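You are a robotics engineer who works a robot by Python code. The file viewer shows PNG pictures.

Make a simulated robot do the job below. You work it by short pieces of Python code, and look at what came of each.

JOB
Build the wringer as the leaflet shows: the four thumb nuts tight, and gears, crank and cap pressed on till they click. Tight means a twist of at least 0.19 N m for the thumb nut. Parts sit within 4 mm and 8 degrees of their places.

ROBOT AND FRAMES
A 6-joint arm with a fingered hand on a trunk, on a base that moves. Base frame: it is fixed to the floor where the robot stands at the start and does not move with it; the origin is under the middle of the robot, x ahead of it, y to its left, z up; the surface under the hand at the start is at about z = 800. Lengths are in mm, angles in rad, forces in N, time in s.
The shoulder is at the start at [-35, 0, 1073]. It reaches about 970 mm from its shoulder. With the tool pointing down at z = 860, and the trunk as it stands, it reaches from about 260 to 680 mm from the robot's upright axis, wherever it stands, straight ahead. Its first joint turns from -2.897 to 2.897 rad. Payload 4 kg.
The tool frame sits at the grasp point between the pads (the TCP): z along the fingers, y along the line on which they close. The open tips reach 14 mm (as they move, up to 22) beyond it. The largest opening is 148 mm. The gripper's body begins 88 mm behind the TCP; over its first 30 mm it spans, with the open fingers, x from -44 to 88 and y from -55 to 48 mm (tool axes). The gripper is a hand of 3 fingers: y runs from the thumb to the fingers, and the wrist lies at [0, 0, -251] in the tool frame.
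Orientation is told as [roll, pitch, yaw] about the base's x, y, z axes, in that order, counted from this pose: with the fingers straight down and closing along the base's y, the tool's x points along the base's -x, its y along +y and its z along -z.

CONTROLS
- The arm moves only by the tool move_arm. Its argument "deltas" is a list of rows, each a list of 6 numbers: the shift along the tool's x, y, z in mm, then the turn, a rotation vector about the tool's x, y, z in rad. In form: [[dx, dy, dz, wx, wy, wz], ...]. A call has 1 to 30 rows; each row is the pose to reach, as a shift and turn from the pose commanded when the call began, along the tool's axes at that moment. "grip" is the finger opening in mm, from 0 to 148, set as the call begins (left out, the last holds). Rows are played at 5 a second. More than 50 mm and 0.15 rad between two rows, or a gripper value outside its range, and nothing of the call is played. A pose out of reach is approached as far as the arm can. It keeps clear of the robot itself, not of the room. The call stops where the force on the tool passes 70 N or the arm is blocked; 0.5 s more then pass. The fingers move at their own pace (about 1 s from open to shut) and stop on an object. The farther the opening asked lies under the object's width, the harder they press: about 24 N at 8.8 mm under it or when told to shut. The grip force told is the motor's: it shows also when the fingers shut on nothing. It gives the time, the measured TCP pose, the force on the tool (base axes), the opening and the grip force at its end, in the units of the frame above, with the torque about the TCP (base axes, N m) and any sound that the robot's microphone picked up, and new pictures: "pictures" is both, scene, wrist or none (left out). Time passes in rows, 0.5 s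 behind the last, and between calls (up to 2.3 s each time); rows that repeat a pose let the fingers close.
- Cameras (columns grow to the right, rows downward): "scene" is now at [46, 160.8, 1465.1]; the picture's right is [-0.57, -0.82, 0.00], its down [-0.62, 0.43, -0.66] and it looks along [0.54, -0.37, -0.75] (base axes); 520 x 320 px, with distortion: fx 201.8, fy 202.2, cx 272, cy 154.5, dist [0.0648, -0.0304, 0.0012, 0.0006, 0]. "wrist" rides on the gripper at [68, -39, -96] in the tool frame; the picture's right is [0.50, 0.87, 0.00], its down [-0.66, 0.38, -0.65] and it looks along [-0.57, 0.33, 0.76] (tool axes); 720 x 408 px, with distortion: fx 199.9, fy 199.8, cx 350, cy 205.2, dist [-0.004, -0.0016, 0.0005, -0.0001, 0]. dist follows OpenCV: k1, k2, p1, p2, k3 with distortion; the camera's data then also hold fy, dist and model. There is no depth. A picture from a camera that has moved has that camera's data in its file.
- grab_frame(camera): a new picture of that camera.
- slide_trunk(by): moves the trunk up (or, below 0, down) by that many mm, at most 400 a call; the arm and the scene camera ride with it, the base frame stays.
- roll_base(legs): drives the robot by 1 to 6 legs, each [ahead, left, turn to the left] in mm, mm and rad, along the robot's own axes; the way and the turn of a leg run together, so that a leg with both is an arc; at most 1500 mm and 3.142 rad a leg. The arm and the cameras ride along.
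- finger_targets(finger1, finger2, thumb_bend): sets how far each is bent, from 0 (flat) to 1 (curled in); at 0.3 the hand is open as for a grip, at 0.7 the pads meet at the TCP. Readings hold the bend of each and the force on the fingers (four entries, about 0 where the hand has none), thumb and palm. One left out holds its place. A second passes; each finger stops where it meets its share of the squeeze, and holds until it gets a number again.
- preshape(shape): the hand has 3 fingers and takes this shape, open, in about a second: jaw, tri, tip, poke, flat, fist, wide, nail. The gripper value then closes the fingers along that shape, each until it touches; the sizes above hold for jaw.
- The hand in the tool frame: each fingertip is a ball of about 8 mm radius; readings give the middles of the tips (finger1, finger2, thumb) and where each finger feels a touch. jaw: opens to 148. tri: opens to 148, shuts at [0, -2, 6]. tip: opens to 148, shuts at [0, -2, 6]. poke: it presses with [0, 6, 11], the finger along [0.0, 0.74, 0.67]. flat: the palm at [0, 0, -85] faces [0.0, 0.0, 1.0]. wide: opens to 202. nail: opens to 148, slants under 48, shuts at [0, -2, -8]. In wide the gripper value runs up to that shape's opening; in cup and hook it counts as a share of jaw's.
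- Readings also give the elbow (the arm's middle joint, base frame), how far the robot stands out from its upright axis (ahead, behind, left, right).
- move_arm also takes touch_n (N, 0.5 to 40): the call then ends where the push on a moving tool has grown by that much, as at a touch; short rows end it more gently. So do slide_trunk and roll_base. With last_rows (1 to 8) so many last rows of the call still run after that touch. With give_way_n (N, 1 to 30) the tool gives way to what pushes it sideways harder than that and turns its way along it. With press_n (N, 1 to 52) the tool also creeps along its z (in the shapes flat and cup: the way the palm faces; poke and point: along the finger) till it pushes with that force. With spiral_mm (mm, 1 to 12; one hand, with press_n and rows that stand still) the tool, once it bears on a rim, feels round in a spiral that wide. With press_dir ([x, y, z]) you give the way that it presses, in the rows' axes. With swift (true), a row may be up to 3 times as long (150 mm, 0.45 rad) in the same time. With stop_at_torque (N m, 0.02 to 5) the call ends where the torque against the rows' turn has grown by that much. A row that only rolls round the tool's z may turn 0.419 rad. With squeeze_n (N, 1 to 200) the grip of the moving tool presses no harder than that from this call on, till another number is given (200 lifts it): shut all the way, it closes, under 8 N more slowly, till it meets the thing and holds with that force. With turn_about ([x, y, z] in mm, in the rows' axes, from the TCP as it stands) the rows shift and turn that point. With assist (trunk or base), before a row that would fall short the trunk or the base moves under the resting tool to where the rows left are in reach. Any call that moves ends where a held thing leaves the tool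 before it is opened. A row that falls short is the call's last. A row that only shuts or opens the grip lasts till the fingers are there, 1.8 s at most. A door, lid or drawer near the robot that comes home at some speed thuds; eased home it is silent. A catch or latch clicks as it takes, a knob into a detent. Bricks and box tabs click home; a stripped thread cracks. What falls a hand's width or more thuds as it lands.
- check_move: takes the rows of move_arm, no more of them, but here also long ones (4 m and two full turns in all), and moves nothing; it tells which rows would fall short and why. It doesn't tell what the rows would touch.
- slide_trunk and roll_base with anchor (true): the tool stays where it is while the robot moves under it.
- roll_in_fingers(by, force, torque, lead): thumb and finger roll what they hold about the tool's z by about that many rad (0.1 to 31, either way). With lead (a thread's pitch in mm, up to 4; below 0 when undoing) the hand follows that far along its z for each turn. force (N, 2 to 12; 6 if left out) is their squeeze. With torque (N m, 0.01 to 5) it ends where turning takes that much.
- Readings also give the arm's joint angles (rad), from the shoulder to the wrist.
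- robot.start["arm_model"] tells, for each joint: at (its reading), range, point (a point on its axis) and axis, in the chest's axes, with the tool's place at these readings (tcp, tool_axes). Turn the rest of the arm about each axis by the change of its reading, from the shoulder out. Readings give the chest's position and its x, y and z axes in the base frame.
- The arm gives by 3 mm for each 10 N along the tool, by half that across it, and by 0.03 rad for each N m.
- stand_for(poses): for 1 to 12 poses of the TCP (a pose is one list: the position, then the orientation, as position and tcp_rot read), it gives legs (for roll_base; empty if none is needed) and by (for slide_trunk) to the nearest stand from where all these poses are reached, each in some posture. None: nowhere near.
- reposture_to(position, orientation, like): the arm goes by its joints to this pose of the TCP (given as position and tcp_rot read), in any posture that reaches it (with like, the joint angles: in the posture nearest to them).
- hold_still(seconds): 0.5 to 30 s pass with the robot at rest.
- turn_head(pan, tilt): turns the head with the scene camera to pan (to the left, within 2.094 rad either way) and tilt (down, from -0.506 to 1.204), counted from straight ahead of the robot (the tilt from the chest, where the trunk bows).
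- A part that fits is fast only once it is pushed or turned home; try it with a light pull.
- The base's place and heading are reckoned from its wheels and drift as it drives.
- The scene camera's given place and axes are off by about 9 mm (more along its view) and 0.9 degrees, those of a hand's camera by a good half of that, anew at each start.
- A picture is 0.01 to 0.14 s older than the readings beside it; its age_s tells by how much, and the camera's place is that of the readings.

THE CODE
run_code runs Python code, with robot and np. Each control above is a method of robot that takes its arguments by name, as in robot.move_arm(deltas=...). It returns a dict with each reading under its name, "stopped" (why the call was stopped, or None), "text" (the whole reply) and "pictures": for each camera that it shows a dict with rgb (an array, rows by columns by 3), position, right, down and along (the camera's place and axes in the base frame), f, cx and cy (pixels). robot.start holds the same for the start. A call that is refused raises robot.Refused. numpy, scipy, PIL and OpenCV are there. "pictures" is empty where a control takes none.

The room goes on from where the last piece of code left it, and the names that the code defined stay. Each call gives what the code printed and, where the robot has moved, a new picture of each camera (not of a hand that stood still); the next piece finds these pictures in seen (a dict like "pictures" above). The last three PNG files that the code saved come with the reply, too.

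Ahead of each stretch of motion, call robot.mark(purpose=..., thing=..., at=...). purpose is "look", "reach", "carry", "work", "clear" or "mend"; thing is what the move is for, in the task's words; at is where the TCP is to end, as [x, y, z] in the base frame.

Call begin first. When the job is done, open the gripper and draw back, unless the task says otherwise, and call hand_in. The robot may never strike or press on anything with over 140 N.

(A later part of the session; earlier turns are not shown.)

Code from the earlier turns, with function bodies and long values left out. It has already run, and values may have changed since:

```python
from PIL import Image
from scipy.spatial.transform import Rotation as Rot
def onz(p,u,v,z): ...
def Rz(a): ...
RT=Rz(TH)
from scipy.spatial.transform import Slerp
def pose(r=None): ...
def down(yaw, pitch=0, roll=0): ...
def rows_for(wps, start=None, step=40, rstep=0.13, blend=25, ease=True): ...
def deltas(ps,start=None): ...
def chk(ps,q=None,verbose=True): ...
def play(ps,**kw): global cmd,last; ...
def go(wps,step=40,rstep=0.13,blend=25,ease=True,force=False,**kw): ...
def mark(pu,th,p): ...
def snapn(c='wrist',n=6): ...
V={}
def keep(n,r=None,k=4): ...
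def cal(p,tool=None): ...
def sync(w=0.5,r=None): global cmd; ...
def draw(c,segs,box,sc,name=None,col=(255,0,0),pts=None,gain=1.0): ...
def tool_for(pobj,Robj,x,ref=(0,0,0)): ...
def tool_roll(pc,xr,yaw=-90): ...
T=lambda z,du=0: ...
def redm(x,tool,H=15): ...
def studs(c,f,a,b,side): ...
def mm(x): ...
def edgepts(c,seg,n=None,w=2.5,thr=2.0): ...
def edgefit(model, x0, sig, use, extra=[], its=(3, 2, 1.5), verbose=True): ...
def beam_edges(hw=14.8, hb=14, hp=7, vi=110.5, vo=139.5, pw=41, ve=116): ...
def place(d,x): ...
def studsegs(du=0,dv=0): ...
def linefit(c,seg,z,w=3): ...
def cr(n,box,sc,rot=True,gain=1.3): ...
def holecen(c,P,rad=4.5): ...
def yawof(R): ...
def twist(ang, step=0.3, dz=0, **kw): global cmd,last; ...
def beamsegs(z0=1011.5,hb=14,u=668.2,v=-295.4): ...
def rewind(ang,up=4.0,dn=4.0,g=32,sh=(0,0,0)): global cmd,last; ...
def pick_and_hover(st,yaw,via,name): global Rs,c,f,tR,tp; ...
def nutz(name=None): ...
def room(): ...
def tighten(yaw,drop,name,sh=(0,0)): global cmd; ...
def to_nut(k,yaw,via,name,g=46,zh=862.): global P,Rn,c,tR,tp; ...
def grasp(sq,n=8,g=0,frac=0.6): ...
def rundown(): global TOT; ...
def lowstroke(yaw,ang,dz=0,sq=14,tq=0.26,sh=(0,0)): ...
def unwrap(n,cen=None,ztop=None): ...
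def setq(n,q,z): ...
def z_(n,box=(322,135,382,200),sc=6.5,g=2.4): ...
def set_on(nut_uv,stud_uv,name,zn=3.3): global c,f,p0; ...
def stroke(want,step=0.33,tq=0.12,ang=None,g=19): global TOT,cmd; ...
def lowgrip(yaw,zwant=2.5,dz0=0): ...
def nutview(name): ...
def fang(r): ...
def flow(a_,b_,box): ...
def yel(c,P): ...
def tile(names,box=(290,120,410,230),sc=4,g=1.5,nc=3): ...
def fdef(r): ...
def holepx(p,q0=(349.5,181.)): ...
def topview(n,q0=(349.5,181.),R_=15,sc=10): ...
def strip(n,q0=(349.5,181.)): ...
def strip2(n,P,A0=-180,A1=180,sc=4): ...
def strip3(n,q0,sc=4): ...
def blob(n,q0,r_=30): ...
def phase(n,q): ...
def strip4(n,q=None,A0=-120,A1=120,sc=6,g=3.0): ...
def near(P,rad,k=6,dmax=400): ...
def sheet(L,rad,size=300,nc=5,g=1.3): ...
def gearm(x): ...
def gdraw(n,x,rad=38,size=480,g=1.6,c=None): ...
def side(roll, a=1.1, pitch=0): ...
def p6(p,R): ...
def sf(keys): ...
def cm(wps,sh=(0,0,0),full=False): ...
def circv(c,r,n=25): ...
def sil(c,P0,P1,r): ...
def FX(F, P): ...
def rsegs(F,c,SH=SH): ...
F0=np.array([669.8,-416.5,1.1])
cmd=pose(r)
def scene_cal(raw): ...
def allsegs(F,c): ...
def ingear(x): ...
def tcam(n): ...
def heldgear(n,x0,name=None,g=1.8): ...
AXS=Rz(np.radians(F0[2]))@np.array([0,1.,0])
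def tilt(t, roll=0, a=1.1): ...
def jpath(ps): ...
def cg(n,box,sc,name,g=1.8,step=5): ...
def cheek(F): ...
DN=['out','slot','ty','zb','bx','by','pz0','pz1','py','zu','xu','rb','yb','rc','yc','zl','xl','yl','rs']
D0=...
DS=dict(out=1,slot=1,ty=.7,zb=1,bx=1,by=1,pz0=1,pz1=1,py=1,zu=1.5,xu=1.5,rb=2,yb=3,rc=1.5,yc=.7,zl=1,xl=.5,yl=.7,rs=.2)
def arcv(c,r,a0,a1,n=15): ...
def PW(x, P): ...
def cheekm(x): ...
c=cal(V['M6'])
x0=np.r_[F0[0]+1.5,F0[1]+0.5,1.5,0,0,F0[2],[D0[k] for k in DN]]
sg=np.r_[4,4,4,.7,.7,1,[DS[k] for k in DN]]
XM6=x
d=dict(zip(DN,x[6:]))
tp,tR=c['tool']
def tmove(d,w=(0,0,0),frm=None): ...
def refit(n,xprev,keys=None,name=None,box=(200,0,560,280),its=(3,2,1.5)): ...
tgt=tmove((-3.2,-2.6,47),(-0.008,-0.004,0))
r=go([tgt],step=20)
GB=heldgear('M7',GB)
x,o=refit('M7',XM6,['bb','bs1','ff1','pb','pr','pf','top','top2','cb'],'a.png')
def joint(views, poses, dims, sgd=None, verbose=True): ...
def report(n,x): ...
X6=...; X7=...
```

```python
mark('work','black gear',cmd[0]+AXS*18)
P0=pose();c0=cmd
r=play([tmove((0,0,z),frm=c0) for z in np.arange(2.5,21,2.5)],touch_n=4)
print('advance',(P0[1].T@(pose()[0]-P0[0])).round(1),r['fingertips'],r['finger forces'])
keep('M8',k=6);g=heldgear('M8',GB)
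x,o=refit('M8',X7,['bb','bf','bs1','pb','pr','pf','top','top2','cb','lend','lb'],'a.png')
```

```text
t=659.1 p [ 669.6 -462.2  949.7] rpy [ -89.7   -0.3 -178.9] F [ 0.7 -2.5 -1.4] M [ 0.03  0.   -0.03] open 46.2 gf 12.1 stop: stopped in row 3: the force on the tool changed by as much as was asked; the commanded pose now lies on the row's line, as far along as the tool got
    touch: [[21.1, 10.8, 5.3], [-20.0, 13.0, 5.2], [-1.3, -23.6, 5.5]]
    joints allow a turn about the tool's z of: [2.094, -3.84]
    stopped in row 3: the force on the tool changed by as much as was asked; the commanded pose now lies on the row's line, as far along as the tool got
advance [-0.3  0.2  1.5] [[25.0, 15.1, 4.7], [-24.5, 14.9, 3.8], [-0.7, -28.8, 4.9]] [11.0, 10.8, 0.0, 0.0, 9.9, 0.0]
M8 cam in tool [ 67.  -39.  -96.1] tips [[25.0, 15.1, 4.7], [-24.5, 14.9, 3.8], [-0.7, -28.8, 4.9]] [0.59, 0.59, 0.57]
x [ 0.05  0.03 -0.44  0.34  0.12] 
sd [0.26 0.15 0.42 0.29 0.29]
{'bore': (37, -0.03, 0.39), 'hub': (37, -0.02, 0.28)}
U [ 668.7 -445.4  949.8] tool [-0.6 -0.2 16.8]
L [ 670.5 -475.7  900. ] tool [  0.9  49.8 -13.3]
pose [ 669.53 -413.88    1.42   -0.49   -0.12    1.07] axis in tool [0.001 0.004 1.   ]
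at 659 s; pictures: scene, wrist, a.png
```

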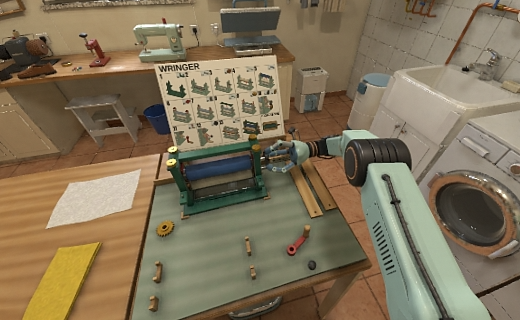

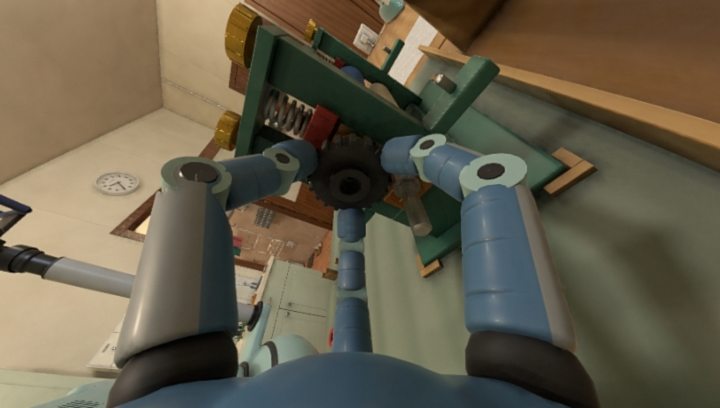

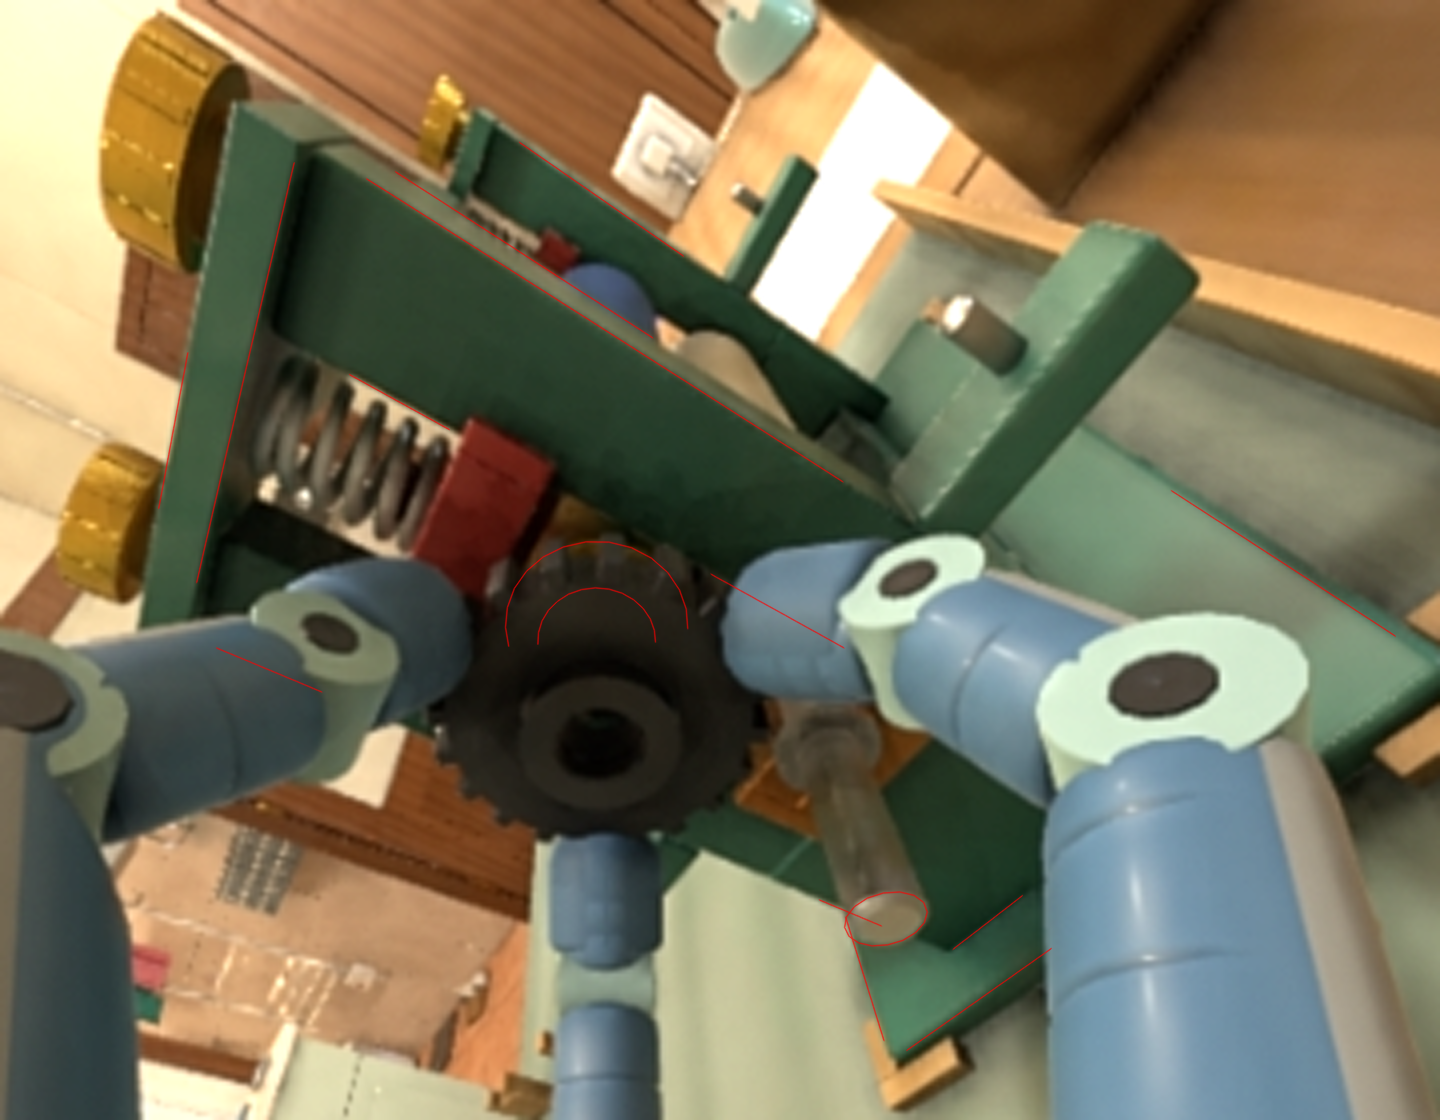

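```python
c0=cmd;P1=pose()
r=play([tmove((0.5,-0.4,0),frm=c0),tmove((0.9,-0.8,0),frm=c0),tmove((0.9,-0.8,0),frm=c0),tmove((0.9,-0.8,0),frm=c0)],press_n=5)
print('advance',(P0[1].T@(pose()[0]-P0[0])).round(1),r['fingertips'],r['finger forces'])
keep('M9',k=6);g=heldgear('M9',GB)
x,o=refit('M9',x,['bb','bf','bs1','pb','pr','pf','top','top2','cb','lend','lb'],'a.png',its=(5,3,2,1.5))
```

```text
t=660.2 p [ 670.3 -457.2  949. ] rpy [ -89.7   -0.3 -178.9] F [ 0.6 -0.2 -2.2] M [-0.01 -0.03 -0.02] open 44.9 gf 11.9 stop: None
    mean force: [0.74, -0.23, -1.6]
    touch: [[20.5, 11.9, 4.8], [-21.1, 12.7, 5.2], [-0.7, -24.5, 4.9]]
    joints allow a turn about the tool's z of: [2.094, -3.84]
advance [0.5 0.9 6.5] [[25.0, 15.1, 4.7], [-26.1, 15.4, 5.6], [-0.7, -28.8, 4.9]] [10.0, 11.7, 0.0, 0.0, 9.1, 0.0]
M9 cam in tool [ 67.3 -39.8 -98.1] tips [[25.0, 15.1, 4.7], [-26.1, 15.4, 5.6], [-0.7, -28.8, 4.9]] [0.59, 0.59, 0.58]
x [-0.02 -0.1  -0.32  0.28  0.16] 
sd [0.26 0.15 0.42 0.29 0.28]
{'bore': (35, 0.11, 0.4), 'hub': (37, -0.05, 0.21)}
U [ 669.  -444.7  948.6] tool [-1.   0.3 12.5]
L [ 670.8 -475.   898.7] tool [  0.4  50.4 -17.6]
pose [ 669.87 -413.19    0.31   -0.39   -0.12    1.02] axis in tool [0.002 0.002 1.   ]
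at 660 s; pictures: scene, wrist, a.png
```

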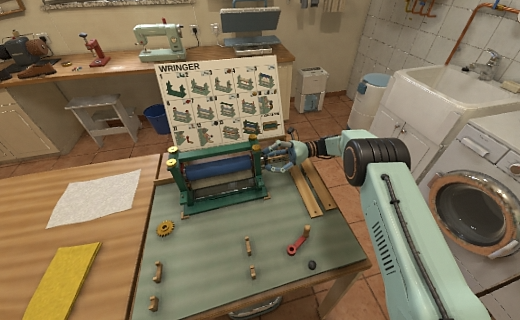

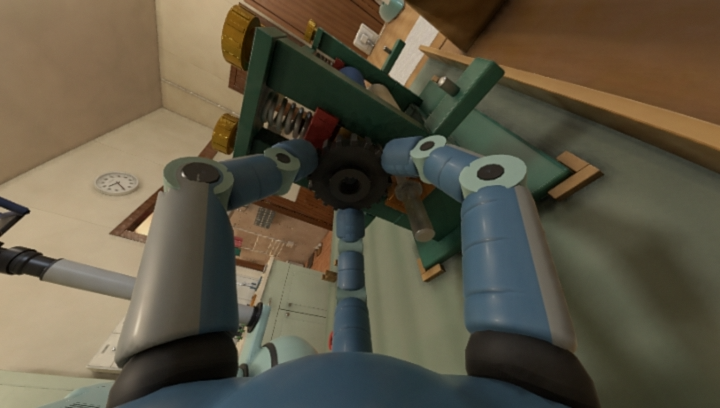

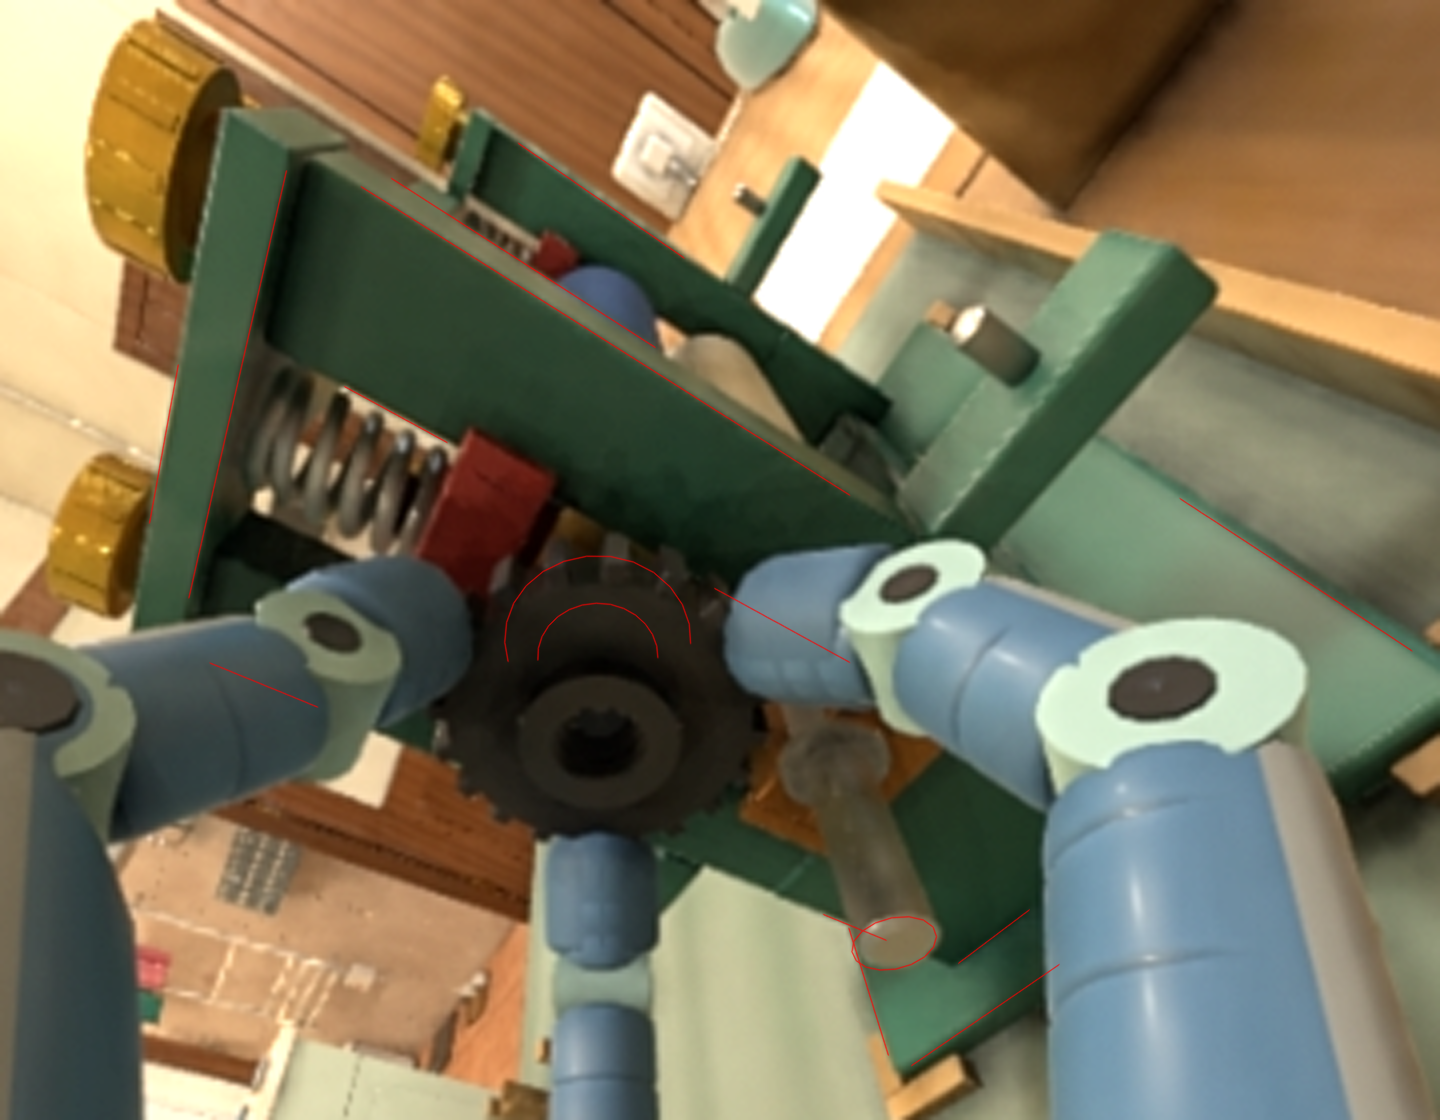

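```python
r=play([cmd]*8,press_n=10)
print('advance',(P0[1].T@(pose()[0]-P0[0])).round(1),r['fingertips'],r['finger forces'])
keep('M10',k=6);g=heldgear('M10',GB)
x,o=refit('M10',x,['bb','bf','bs1','pb','pr','pf','top2','cb','lend','lb'],'a.png',its=(5,3,2,1.5))
V['S12']=snapn('scene',4);print('mat shift px',flow(V['S11'],V['S12'],(280,220,325,272)),flow(V['S11'],V['S12'],(165,140,255,215)))
```

```text
t=662.2 p [ 670.3 -448.6  950. ] rpy [ -89.9   -0.6 -179. ] F [-0.  -8.3 -0.7] M [0.02 0.   0.  ] open 44.5 gf 11.2 stop: None
    mean force: [1.5, -5.3, -1.06]
    touch: [[21.2, 10.9, 5.2], [-19.8, 12.5, 5.2], [-0.5, -24.0, 4.6]]
    joints allow a turn about the tool's z of: [2.094, -3.84]
    heard: snap
advance [ 0.7 -0.2 15. ] [[25.0, 15.1, 4.7], [-24.8, 14.4, 5.1], [-0.7, -28.8, 4.9]] [11.1, 11.9, 0.0, 0.0, 10.2, 0.0]
M10 cam in tool [ 67.3 -38.8 -95. ] tips [[25.0, 15.1, 4.7], [-24.8, 14.4, 5.1], [-0.7, -28.8, 4.9]] [0.59, 0.59, 0.58]
x [-0.19  0.25 -0.47  0.27  0.09] 
sd [0.28 0.17 0.48 0.29 0.3 ]
{'bore': (32, 0.49, 0.54), 'hub': (37, -0.15, 0.26)}
U [ 669.1 -446.4  949.5] tool [-1.2  0.5  2.3]
L [ 670.6 -476.6  899.6] tool [  0.3  50.5 -27.9]
pose [ 669.8  -414.77    1.3    -0.28    0.15    1.02] axis in tool [0.    0.003 1.   ]
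mat shift px [-0.32  0.06] [-0.38  0.17]
at 662 s; pictures: scene, wrist, a.png
```

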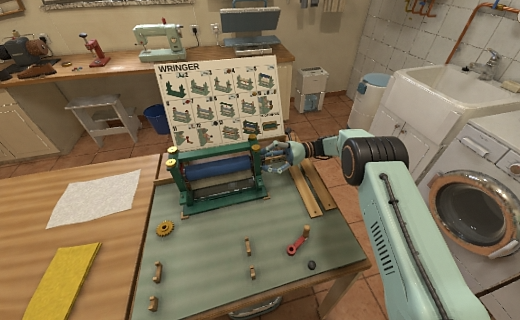

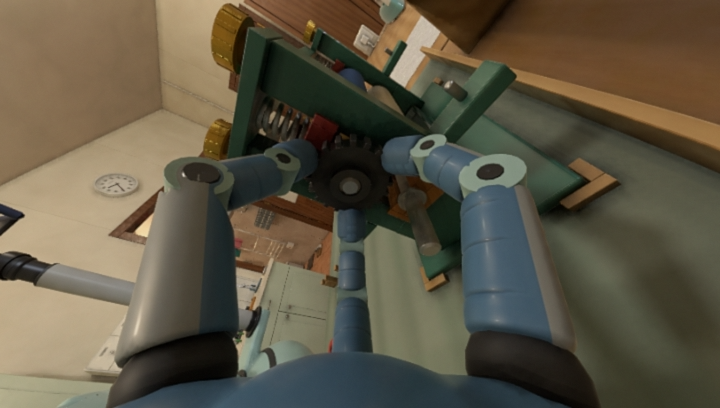

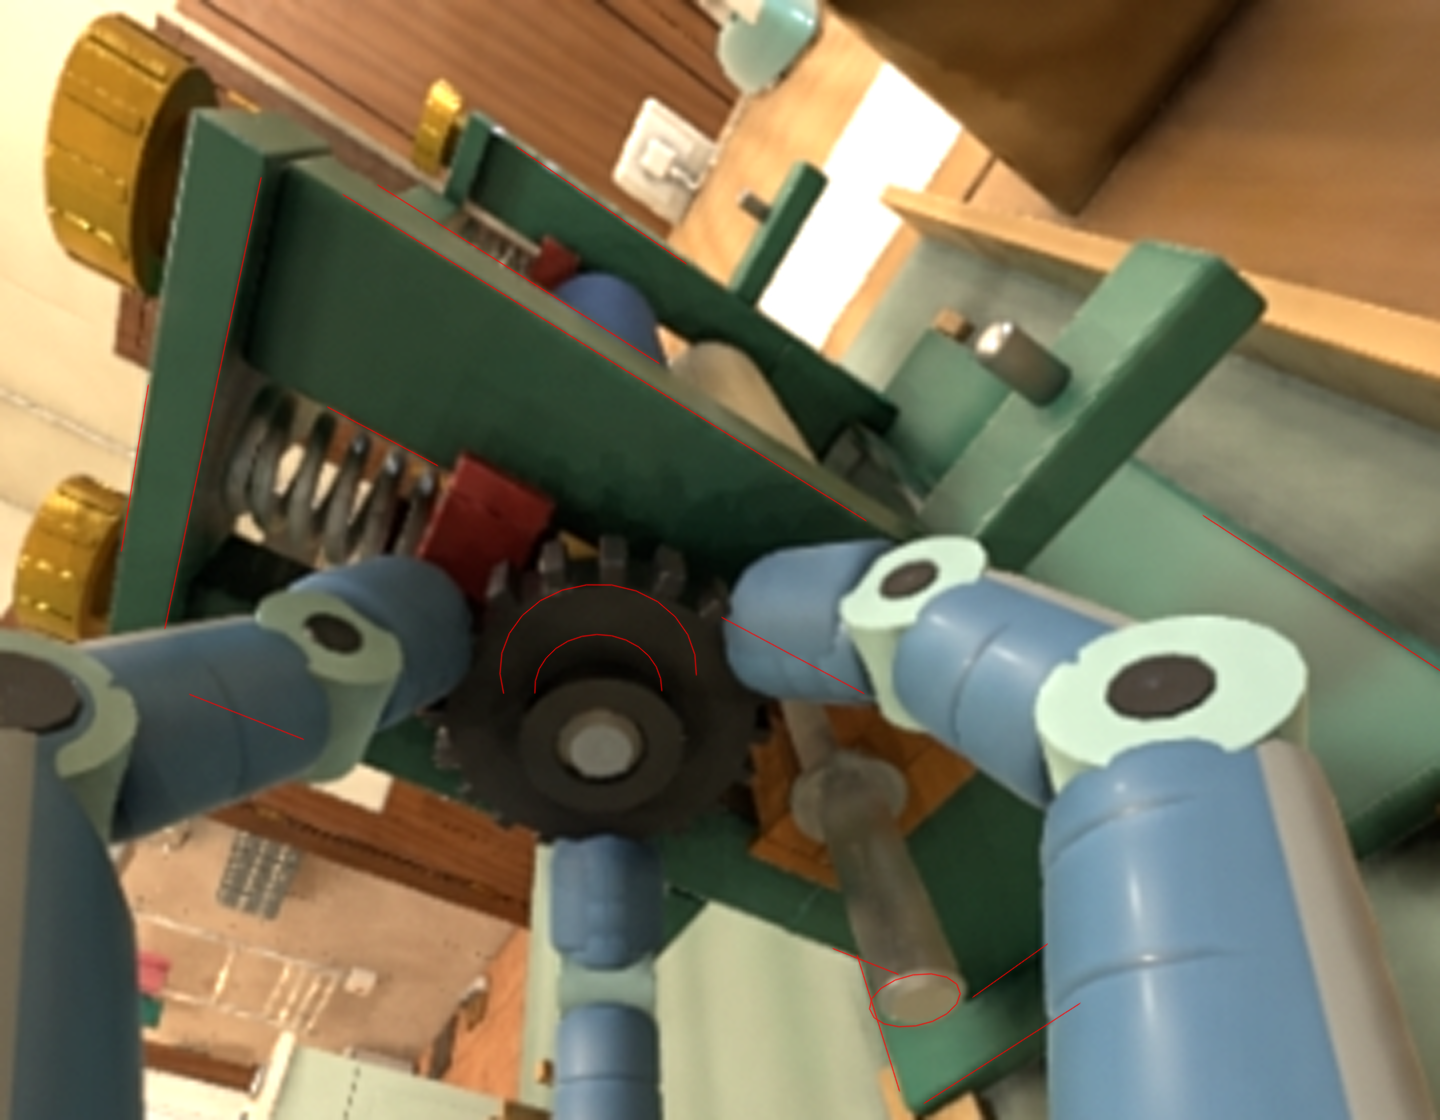

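```python
print('room shift px',flow(V['S11'],V['S12'],(20,10,200,60)),flow(V['S11'],V['S12'],(30,160,140,300)),flow(V['S11'],V['S12'],(160,62,280,125)))
def pull(n,steps=(1.5,3,4.5,6),lim=4.0):
    c0=cmd;Pa=pose();ax=c0[1][:,2]
    r=play([tmove((0,0,-z),frm=c0) for z in steps])
    F=RT.T@np.array(r['contact_force']);print('moved',(Pa[1].T@(pose()[0]-Pa[0])).round(1),'pull %.1f N'%(F@ax),r['fingertips']);keep(n,k=6);return r
r=pull('M11',(1.2,2.4))
g=heldgear('M11',GB)
x,o=refit('M11',x,['bb','bf','bs1','pb','pr','pf','top2','cb','lend','lb'],'a.png',its=(5,3,2,1.5))
```

```text
room shift px [-0.13  0.09] [-0.2   0.21] [-0.33  0.08]
t=662.9 p [ 670.2 -448.8  950. ] rpy [ -89.8   -0.5 -179. ] F [ 1.8 -4.6  0.1] M [ 0.02  0.03 -0.06] open 44.5 gf 12.5 stop: None
    touch: [[20.9, 12.9, 5.0], [-20.7, 12.1, 4.7], [-1.6, -24.9, 5.0]]
    joints allow a turn about the tool's z of: [2.094, -3.84]
moved [-0.2  0.  -0.3] pull -4.7 N [[25.0, 15.1, 4.7], [-24.8, 14.4, 5.1], [-0.7, -28.8, 4.9]]
M11 cam in tool [ 67.7 -38.5 -94.9] tips [[25.0, 15.1, 4.7], [-24.8, 14.4, 5.1], [-0.7, -28.8, 4.9]] [0.59, 0.59, 0.58]
x [-0.15  0.26 -0.04  0.29  0.16] 
sd [0.29 0.17 0.48 0.29 0.29]
{'bore': (34, 0.54, 0.47), 'hub': (37, -0.17, 0.24)}
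U [ 669.  -446.4  949.5] tool [-1.1  0.5  2.5]
L [ 670.6 -476.7  899.7] tool [  0.4  50.4 -27.6]
pose [ 669.86 -414.84    1.23   -0.4    -0.03    0.91] axis in tool [0.001 0.003 1.   ]
at 663 s; pictures: scene, wrist, a.png
```

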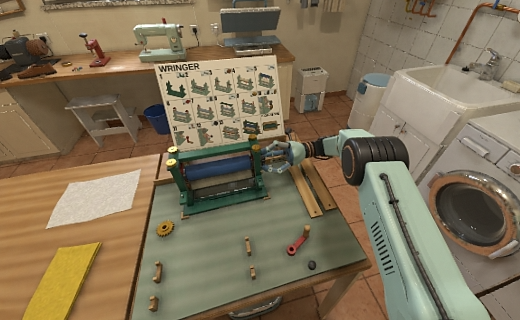

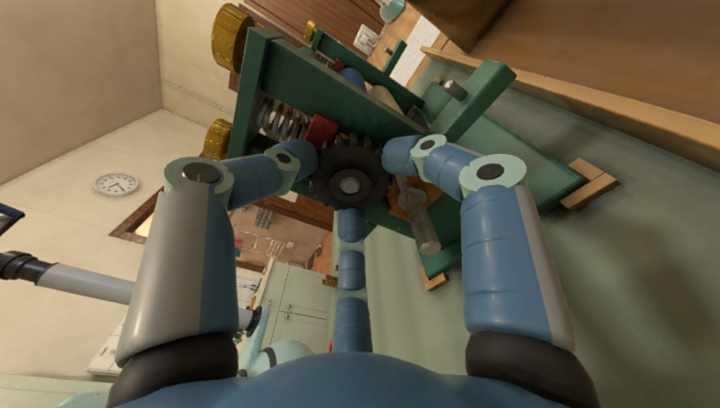

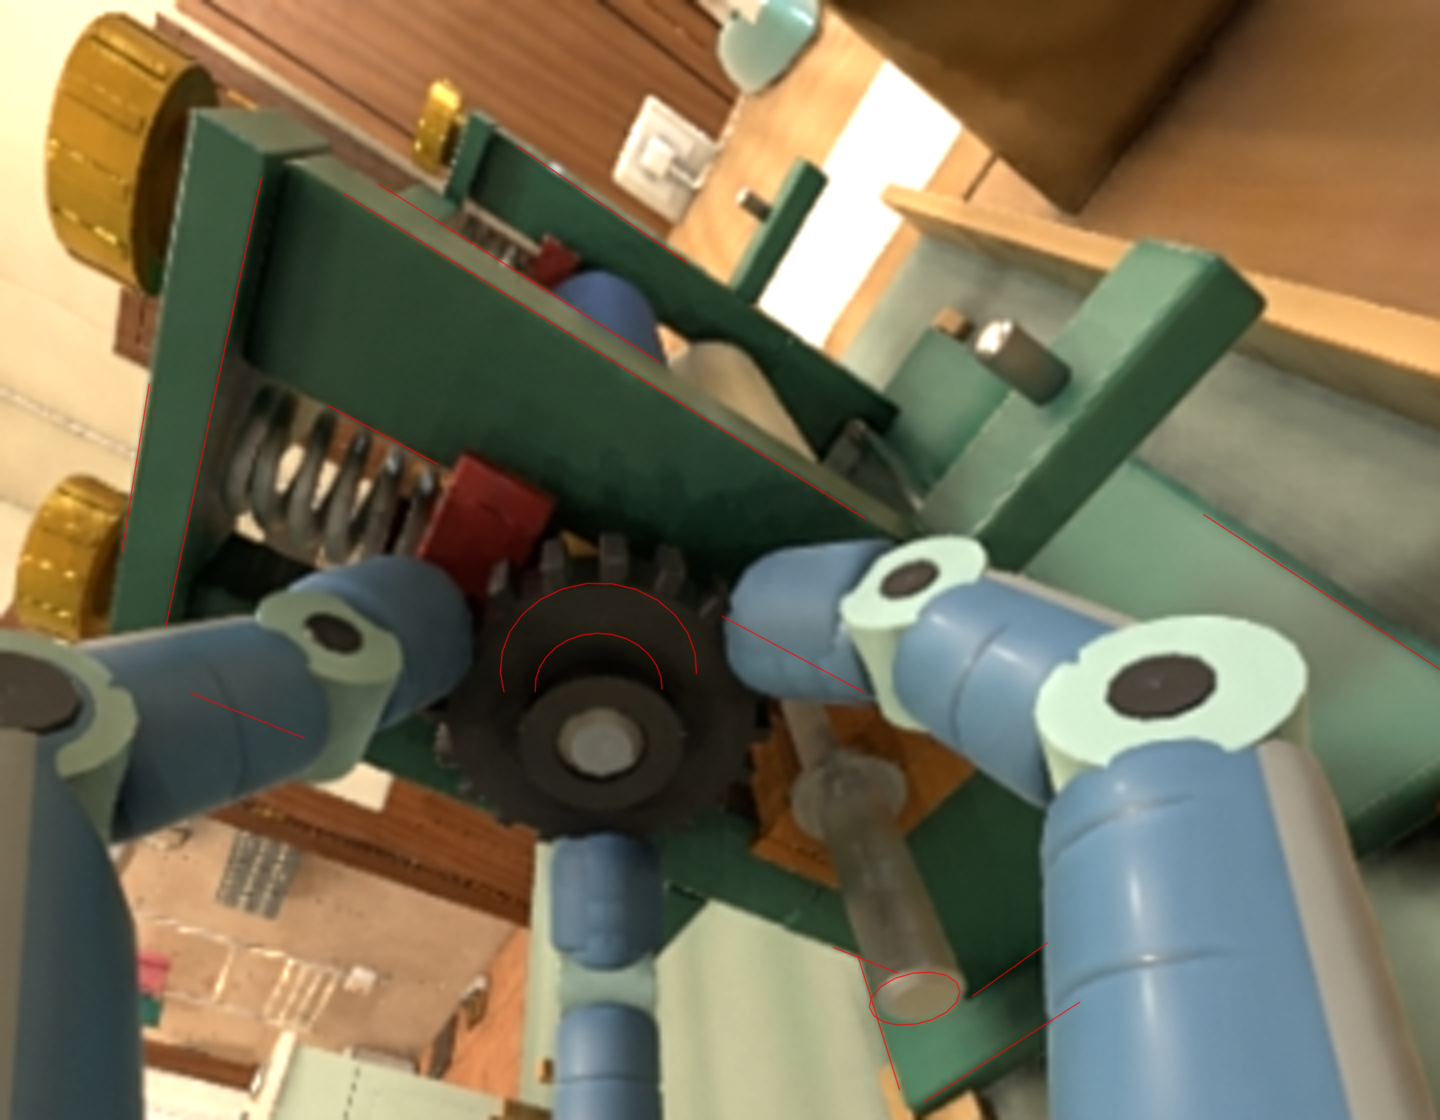

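```python
r=pull('M12',(2,4,5.5))
g=heldgear('M12',GB)
x,o=refit('M12',x,['bb','bf','bs1','pb','pr','pf','top2','cb','lend','lb'],'a.png',its=(5,3,2,1.5))
```

```text
t=663.8 p [ 670.2 -448.   948.8] rpy [ -89.8   -0.4 -178.9] F [-0.9  3.7  0.1] M [ 0.03 -0.04  0.  ] open 44.3 gf 11.8 stop: None
    touch: [[21.0, 11.7, 5.2], [-19.5, 12.9, 4.3], [-1.1, -23.8, 6.4]]
    joints allow a turn about the tool's z of: [2.094, -3.84]
moved [0.1 1.2 0.8] pull 3.8 N [[25.3, 14.3, 6.2], [-24.8, 14.4, 5.1], [-0.2, -29.3, 5.6]]
M12 cam in tool [ 66.7 -39.6 -97.8] tips [[25.3, 14.3, 6.2], [-24.8, 14.4, 5.1], [-0.2, -29.3, 5.6]] [0.59, 0.59, 0.58]
x [-0.23  0.1   0.81  0.26  0.21] 
sd [0.3  0.18 0.51 0.29 0.29]
{'bore': (32, 0.54, 0.52), 'hub': (37, -0.14, 0.29)}
U [ 668.8 -444.4  948.5] tool [-1.3  0.3  3.6]
L [ 670.5 -474.7  898.6] tool [  0.2  50.3 -26.5]
pose [ 669.7  -412.89    0.23   -0.37   -0.1     0.92] axis in tool [0.003 0.003 1.   ]
at 664 s; pictures: scene, wrist, a.png
```

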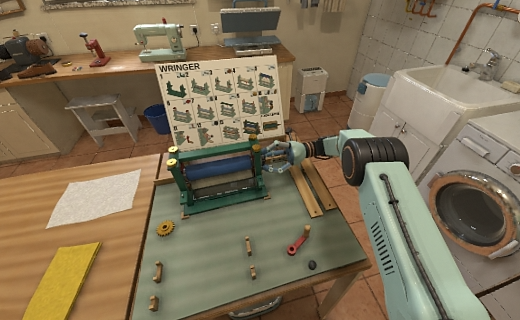

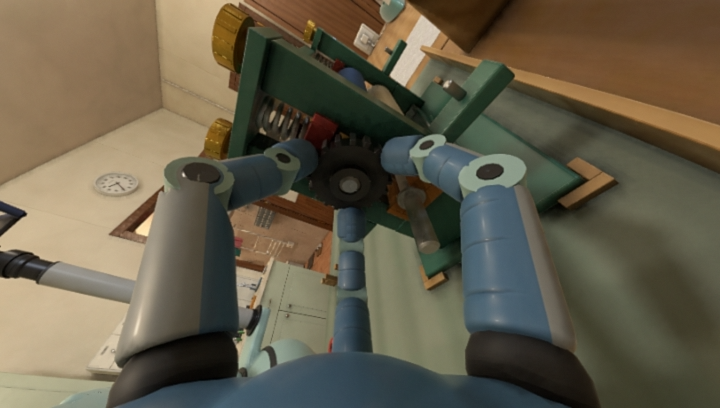

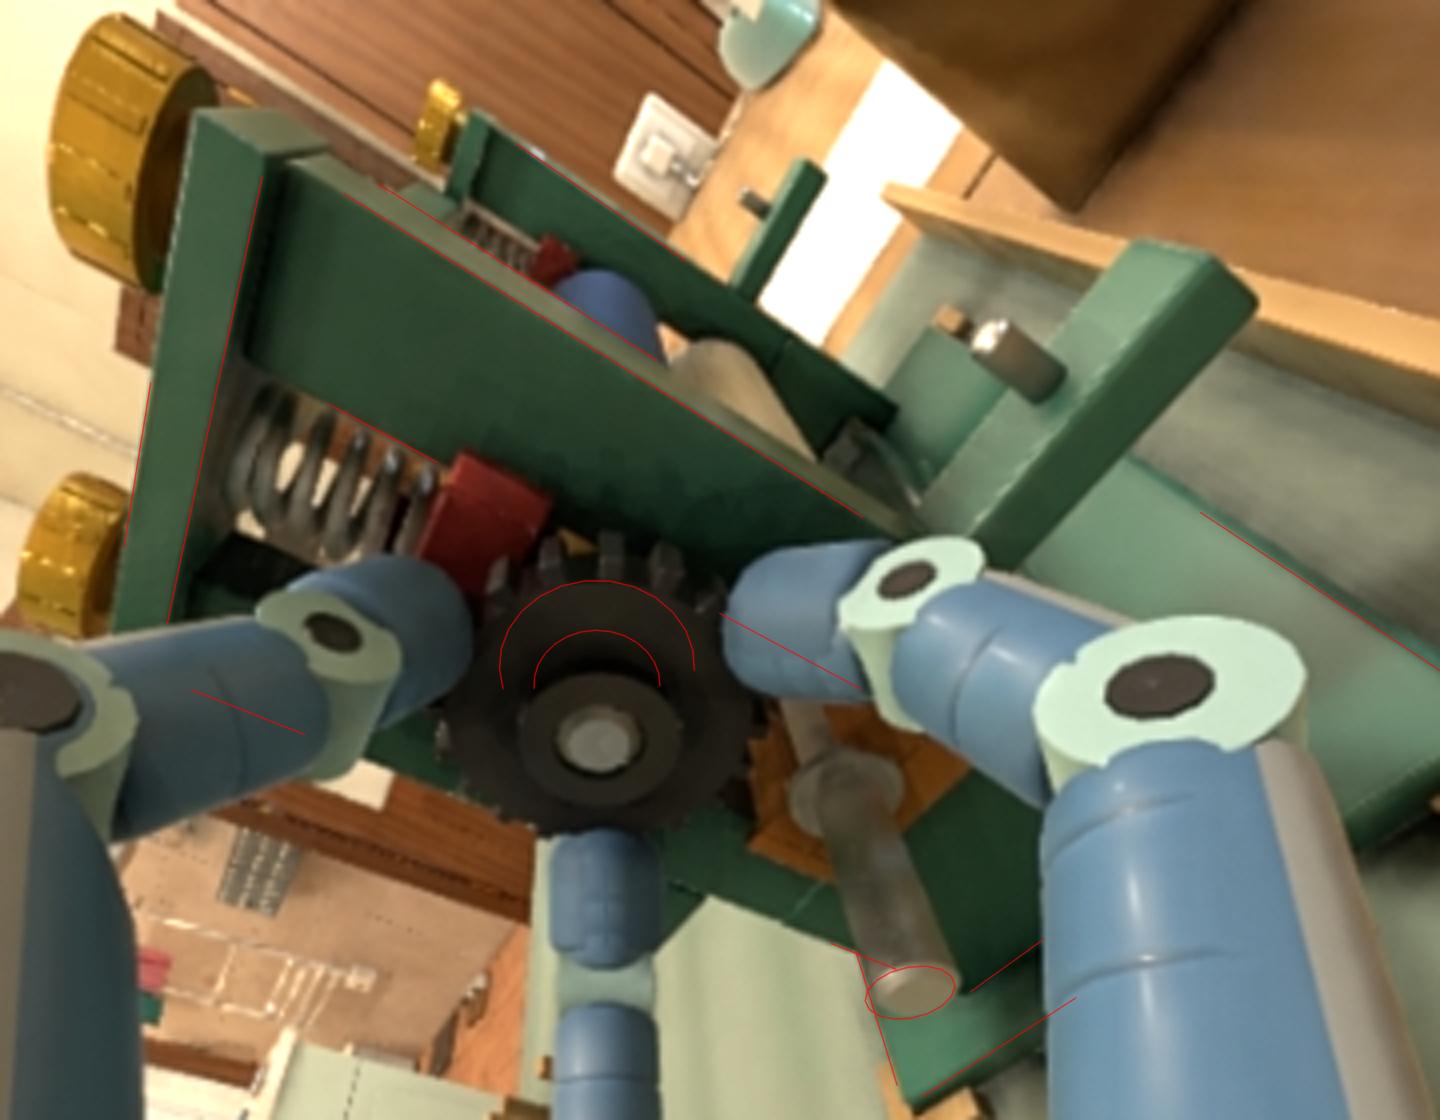

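```python
F1=np.array([669.8,-414.0,1.0])
def hand_sph(op):
    s=[]
    for a_ in(30,150,-90):
        d=np.array([np.cos(np.radians(a_)),np.sin(np.radians(a_)),0]);r_=op/2+8;k=50+.12*op
        pts=[(r_,6,9),(r_+10,-17,11),(k,-49,12),(36,-82,12)]
        for (r0,z0,s0),(r1,z1,s1) in zip(pts,pts[1:]):
            for t in(0,.33,.66): s.append(np.r_[d*(r0+t*(r1-r0))+[0,0,z0+t*(z1-z0)],s0+t*(s1-s0)])
    s+=[(0,0,-115,30)]+[(28*np.cos(a_),28*np.sin(a_),z,20) for a_ in np.arange(0,6.28,.785) for z in(-103,-125)]+[(0,0,-170,38),(0,0,-210,42),(0,0,-251,58),(72,-42,-100,20),(52,-30,-115,10)]
    return np.array(s,float)
BOX={'base':(-68,68,-26.5,276.5,812,823),'cheekR':(-40,40,-10,10,823,1021),'cheekL':(-40,40,240,260,823,1021),'plateR':(-42,42,-15.5,15.5,1012,1021),'plateL':(-42,42,234.5,265.5,1012,1021),
 'nutsR':(-43,43,-13.5,13.5,1021,1034),'nutsL':(-43,43,236.5,263.5,1021,1034),'bar':(-15,15,0,250,1012,1031),'rollers':(-26,26,10,240,872,974),'tray':(-30,30,10,240,823,850),
 'brR':(-85,85,-10,10,900,910),'brL':(-85,85,240,260,900,910),'gearU':(-26,26,-35,-20,922,975),'shaftL':(-6,6,-62,-10,892,904)}
for sx,n1 in((-1,'F'),(1,'B')):
    for y,n2 in((0,'R'),(250,'L')): BOX['pin'+n1+n2]=(sx*66.4-3,sx*66.4+3,y-3,y+3,910,923)
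WB={'handle':(414,434,-531,-511,812,871),'cradles':(350,450,-345,-335,812,842),'cradles2':(350,450,-92,-82,812,842),'boards':(475,770,-670,-562,812,821),'lip':(765,785,-680,-20,812,835),'stand':(772,970,-565,-143,812,947)}
def bdist(P,b):
    lo=np.array(b[0::2],float);hi=np.array(b[1::2],float);d=np.maximum(lo-P,P-hi);return np.linalg.norm(np.maximum(d,0),axis=1)+np.minimum(d.max(1),0)
def clear(ps,op,extra=None,skip=(),top=6,F=None):
    F=F1 if F is None else F
    s=hand_sph(op)
    if extra is not None: s=np.r_[s,extra]
    o={};pp=[]
    prev=cmd
    for p,R in ps:
        sl=Slerp([0,1],Rot.from_matrix(np.array([prev[1],R])))
        for t in(.33,.66,1): pp.append((prev[0]+t*(p-prev[0]),sl(t).as_matrix()))
        prev=(p,R)
    for i,(p,R) in enumerate(pp):
        P=s[:,:3]@R.T+p;L=(P-[F[0],F[1],0])@Rz(np.radians(F[2]));dd={}
        for n,b in BOX.items(): dd[n]=bdist(L,b)-s[:,3]
        for n,b in WB.items(): dd[n]=bdist(P,b)-s[:,3]
        dd['mat']=P[:,2]-812.3-s[:,3]
        nl=np.array([-260,0,192.]);nl/=np.linalg.norm(nl);dl=(P-[772,0,947])@nl
        dd['leaflet']=np.hypot(np.maximum(dl,0),np.hypot(np.maximum(-565-P[:,1],0),np.maximum(P[:,1]+143,0)))-s[:,3]+1e3*(P[:,2]<930)
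        for n,d in dd.items():
            if n in skip: continue
            j=d.argmin()
            if n not in o or d[j]<o[n][0]: o[n]=(d[j],i//3,s[j,:3].round(0))
    print('clearance:',['%s %.0f (row %d, %s)'%(n,v[0],v[1],v[2]) for n,v in sorted(o.items(),key=lambda t:t[1][0])[:top]])
PY=np.array([567.8,-88.3,866.])
W=[(np.array([671,-494,950.]),side(0)),(np.array([590,-512,950.]),tilt(55,-15)),(np.array([485,-420,930.]),tilt(12,-42)),(np.array([500,-160,900.]),down(-120)),(PY,down(-120))]
ps=rows_for(W,None,44,.135,45);chk(ps);jpath(ps);clear(ps[1:],62);print(robot.check_move(deltas=deltas(ps))['text'])
```

```text
rows 22 ik err 0.0 margins [2.14 0.93 0.61 1.46 0.16 1.71] qend [-0.72  0.97  0.    0.86 -0.12  1.19  1.27]
max joint step [0.11 0.14 0.   0.24 0.16 0.11 0.14] min [-0.72  0.26  0.    0.86 -0.13  0.73  0.46] max [0.34 1.13 0.   1.96 1.42 1.84 1.29]
clearance: ['brL 5 (row 20, [-50.  29. -49.])', 'gearU 6 (row 0, [34. 19.  6.])', 'pinFL 21 (row 20, [-50.  29. -49.])', 'shaftL 25 (row 0, [34. 19.  6.])', 'cheekR 29 (row 0, [  0. -39.   6.])', 'brR 30 (row 9, [34. 19.  6.])']
every row is in reach
fingertips at the last pose, as now bent (base frame): [[587.0, 107.0, 858.0], [576.0, 58.0, 859.0], [538.0, 92.0, 857.0]]
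at 664 s; pictures: scene, wrist
```

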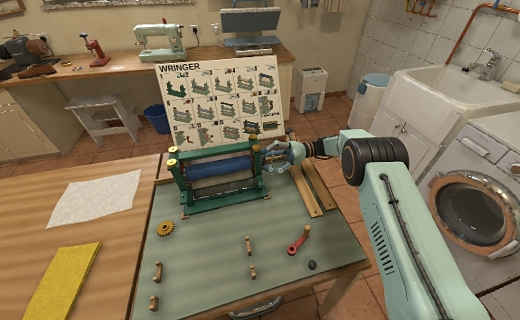

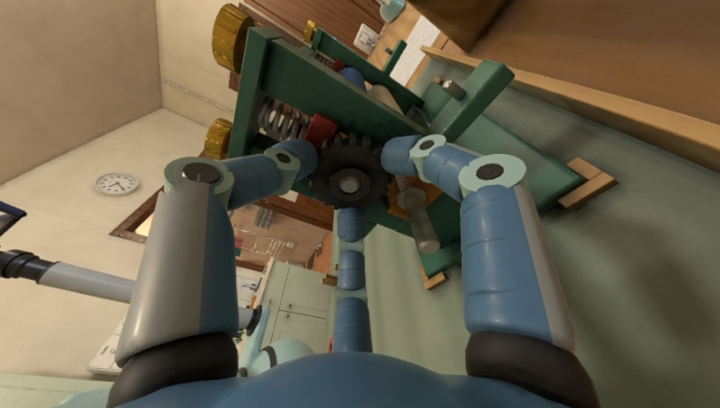

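```python
W=[(np.array([671,-494,950.]),side(0)),(np.array([590,-512,950.]),tilt(55,-5)),(np.array([485,-420,930.]),tilt(12,-12)),(np.array([500,-140,900.]),down(-162)),(PY,down(-162))]
ps=rows_for(W,None,44,.135,45);chk(ps);clear(ps[1:]+[(np.r_[PY[:2],825],down(-162))],62,skip=('mat',))
mark('clear','black gear',W[0][0])
r=play([tmove((0,0,1.5))]*2,grip=62);print(r['finger forces'])
mark('reach','yellow gear',np.r_[PY[:2],827])
ps=rows_for(W,None,44,.135,45)
r=play(ps)
keep('M13');c=cal(V['M13'])
xy=np.array([567.8,-88.3,822,826.5,24,11.9,6.35,26.5])
Image.fromarray(gdraw('M13',xy,size=900,g=1)).save('a.png')
```

```text
rows 21 ik err 0.0 margins [2.14 0.93 0.6  1.46 0.16 0.96] qend [-0.72  0.97  0.    0.86 -0.12  1.19  2.01]
clearance: ['gearU 6 (row 0, [34. 19.  6.])', 'brL 9 (row 17, [ 42.  24. -17.])', 'pinFL 21 (row 17, [ 47.  27. -38.])', 'shaftL 24 (row 0, [34. 19.  6.])', 'nutsR 28 (row 8, [  72.  -42. -100.])', 'cheekR 29 (row 0, [  0. -39.   6.])']
t=664.6 p [ 669.7 -450.   950.4] rpy [ -89.8   -0.4 -178.9] F [ 0.5 -0.1  0.1] M [ 0.01 -0.   -0.01] open 57.8 gf 0.1 stop: None
    joints allow a turn about the tool's z of: [2.094, -3.84]
[0.0, 0.0, 0.0, 0.0, 0.0, 0.0]
t=669.3 p [567.9 -83.5 863.7] rpy [   0.6    0.3 -161.9] F [ 0.2 -0.4 -0.6] M [-0.04 -0.02 -0.02] open 62.7 gf 0.1 stop: None
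    joints allow a turn about the tool's z of: [0.873, -4.887]
M13 cam in tool [ 67.2 -40.5 -96. ] tips [[34.1, 18.5, 5.6], [-33.4, 20.2, 5.9], [0.0, -38.4, 6.6]] [0.53, 0.53, 0.53]
at 669 s; pictures: scene, wrist, a.png
```

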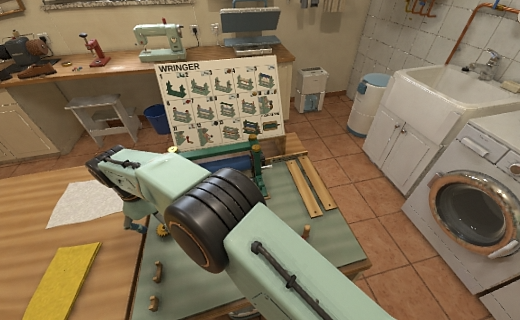

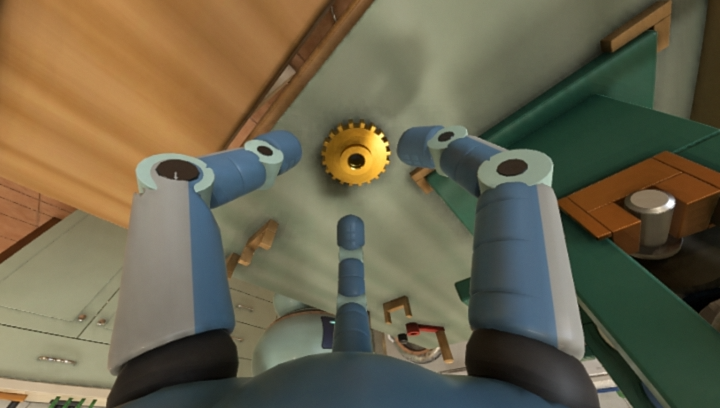

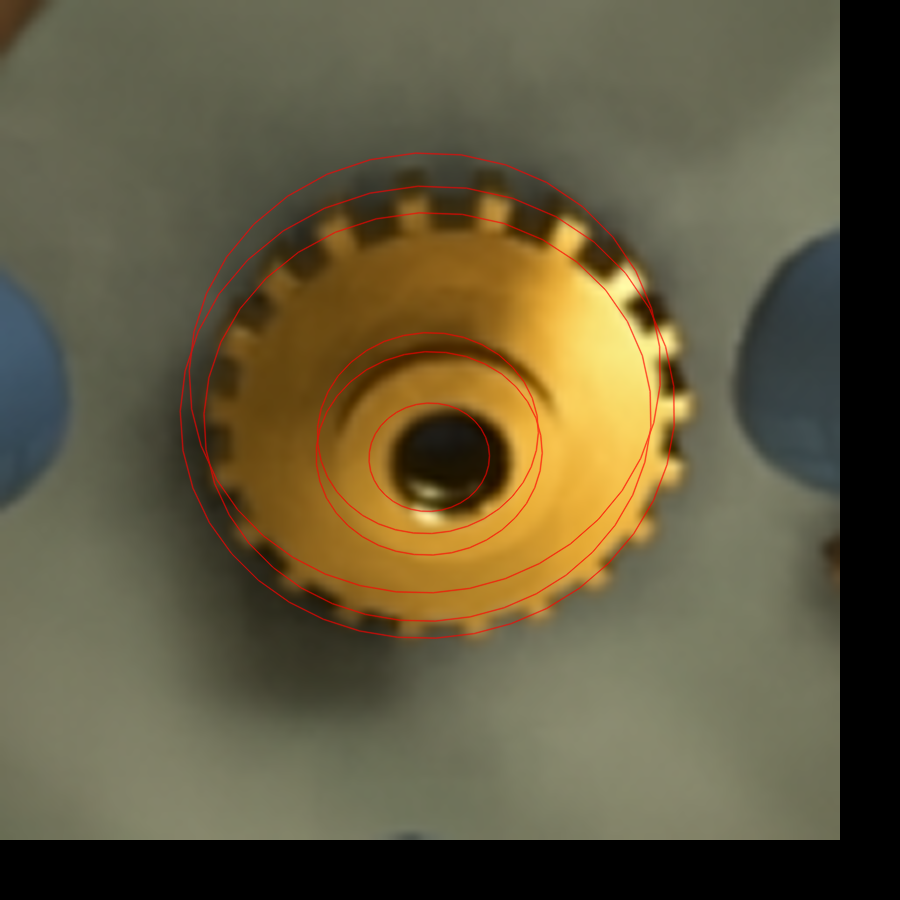

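```python
sync(0.9)
xy[:2]=onz(c,*(np.array([356.5,160.6])),826.5)[:2];print(xy[:2])
xy=edgefit(gearm,xy,[2,2,.01,.3,.01,.01,.3,.01],[(c,'bore')],its=(2.5,1.5))
P=np.array([xy[0],xy[1],828.5])+np.r_[(cmd[0]-pose()[0])[:2],0]
r=go([(P,down(-162))],step=16)
keep('M14');c=cal(V['M14'])
x2=edgefit(gearm,xy,[2,2,.01,.5,.01,.01,.3,.01],[(c,'bore')],its=(2.5,1.5))
print('rel',np.round(np.r_[x2[:2],x2[3]]-pose()[0],1))
Image.fromarray(gdraw('M14',x2,size=900,g=1)).save('a.png')
```

```text
[569.478 -90.504]
x [569.05 -90.29 822.   826.5   24.    11.9    6.32  26.5 ] 
sd [0.14 0.16 0.01 0.3  0.01 0.01 0.07 0.01]
{'bore': (37, -0.01, 0.18)}
rows 4 ik err 0.0 margins [2.14 1.04 0.8  2.73 0.82 0.99] qend [-0.71  1.02  0.    0.86 -0.12  1.13  2.01]
t=670.5 p [567.7 -90.9 827.9] rpy [  -0.1    0.1 -162.1] F [ 0.  -0.3 -0.2] M [-0.03 -0.02  0.03] open 62.7 gf 0.1 stop: None
    joints allow a turn about the tool's z of: [0.873, -4.887]
M14 cam in tool [ 68.2 -40.1 -96.8] tips [[34.1, 18.5, 5.6], [-33.4, 20.2, 5.9], [0.0, -38.4, 6.6]] [0.53, 0.53, 0.53]
x [568.16 -89.64 822.   826.48  24.    11.9    6.18  26.5 ] 
sd [0.25 0.27 0.01 0.49 0.01 0.01 0.08 0.01]
{'bore': (34, -0.04, 0.37)}
rel [ 0.4  1.2 -1.4]
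at 670 s; pictures: scene, wrist, a.png
```

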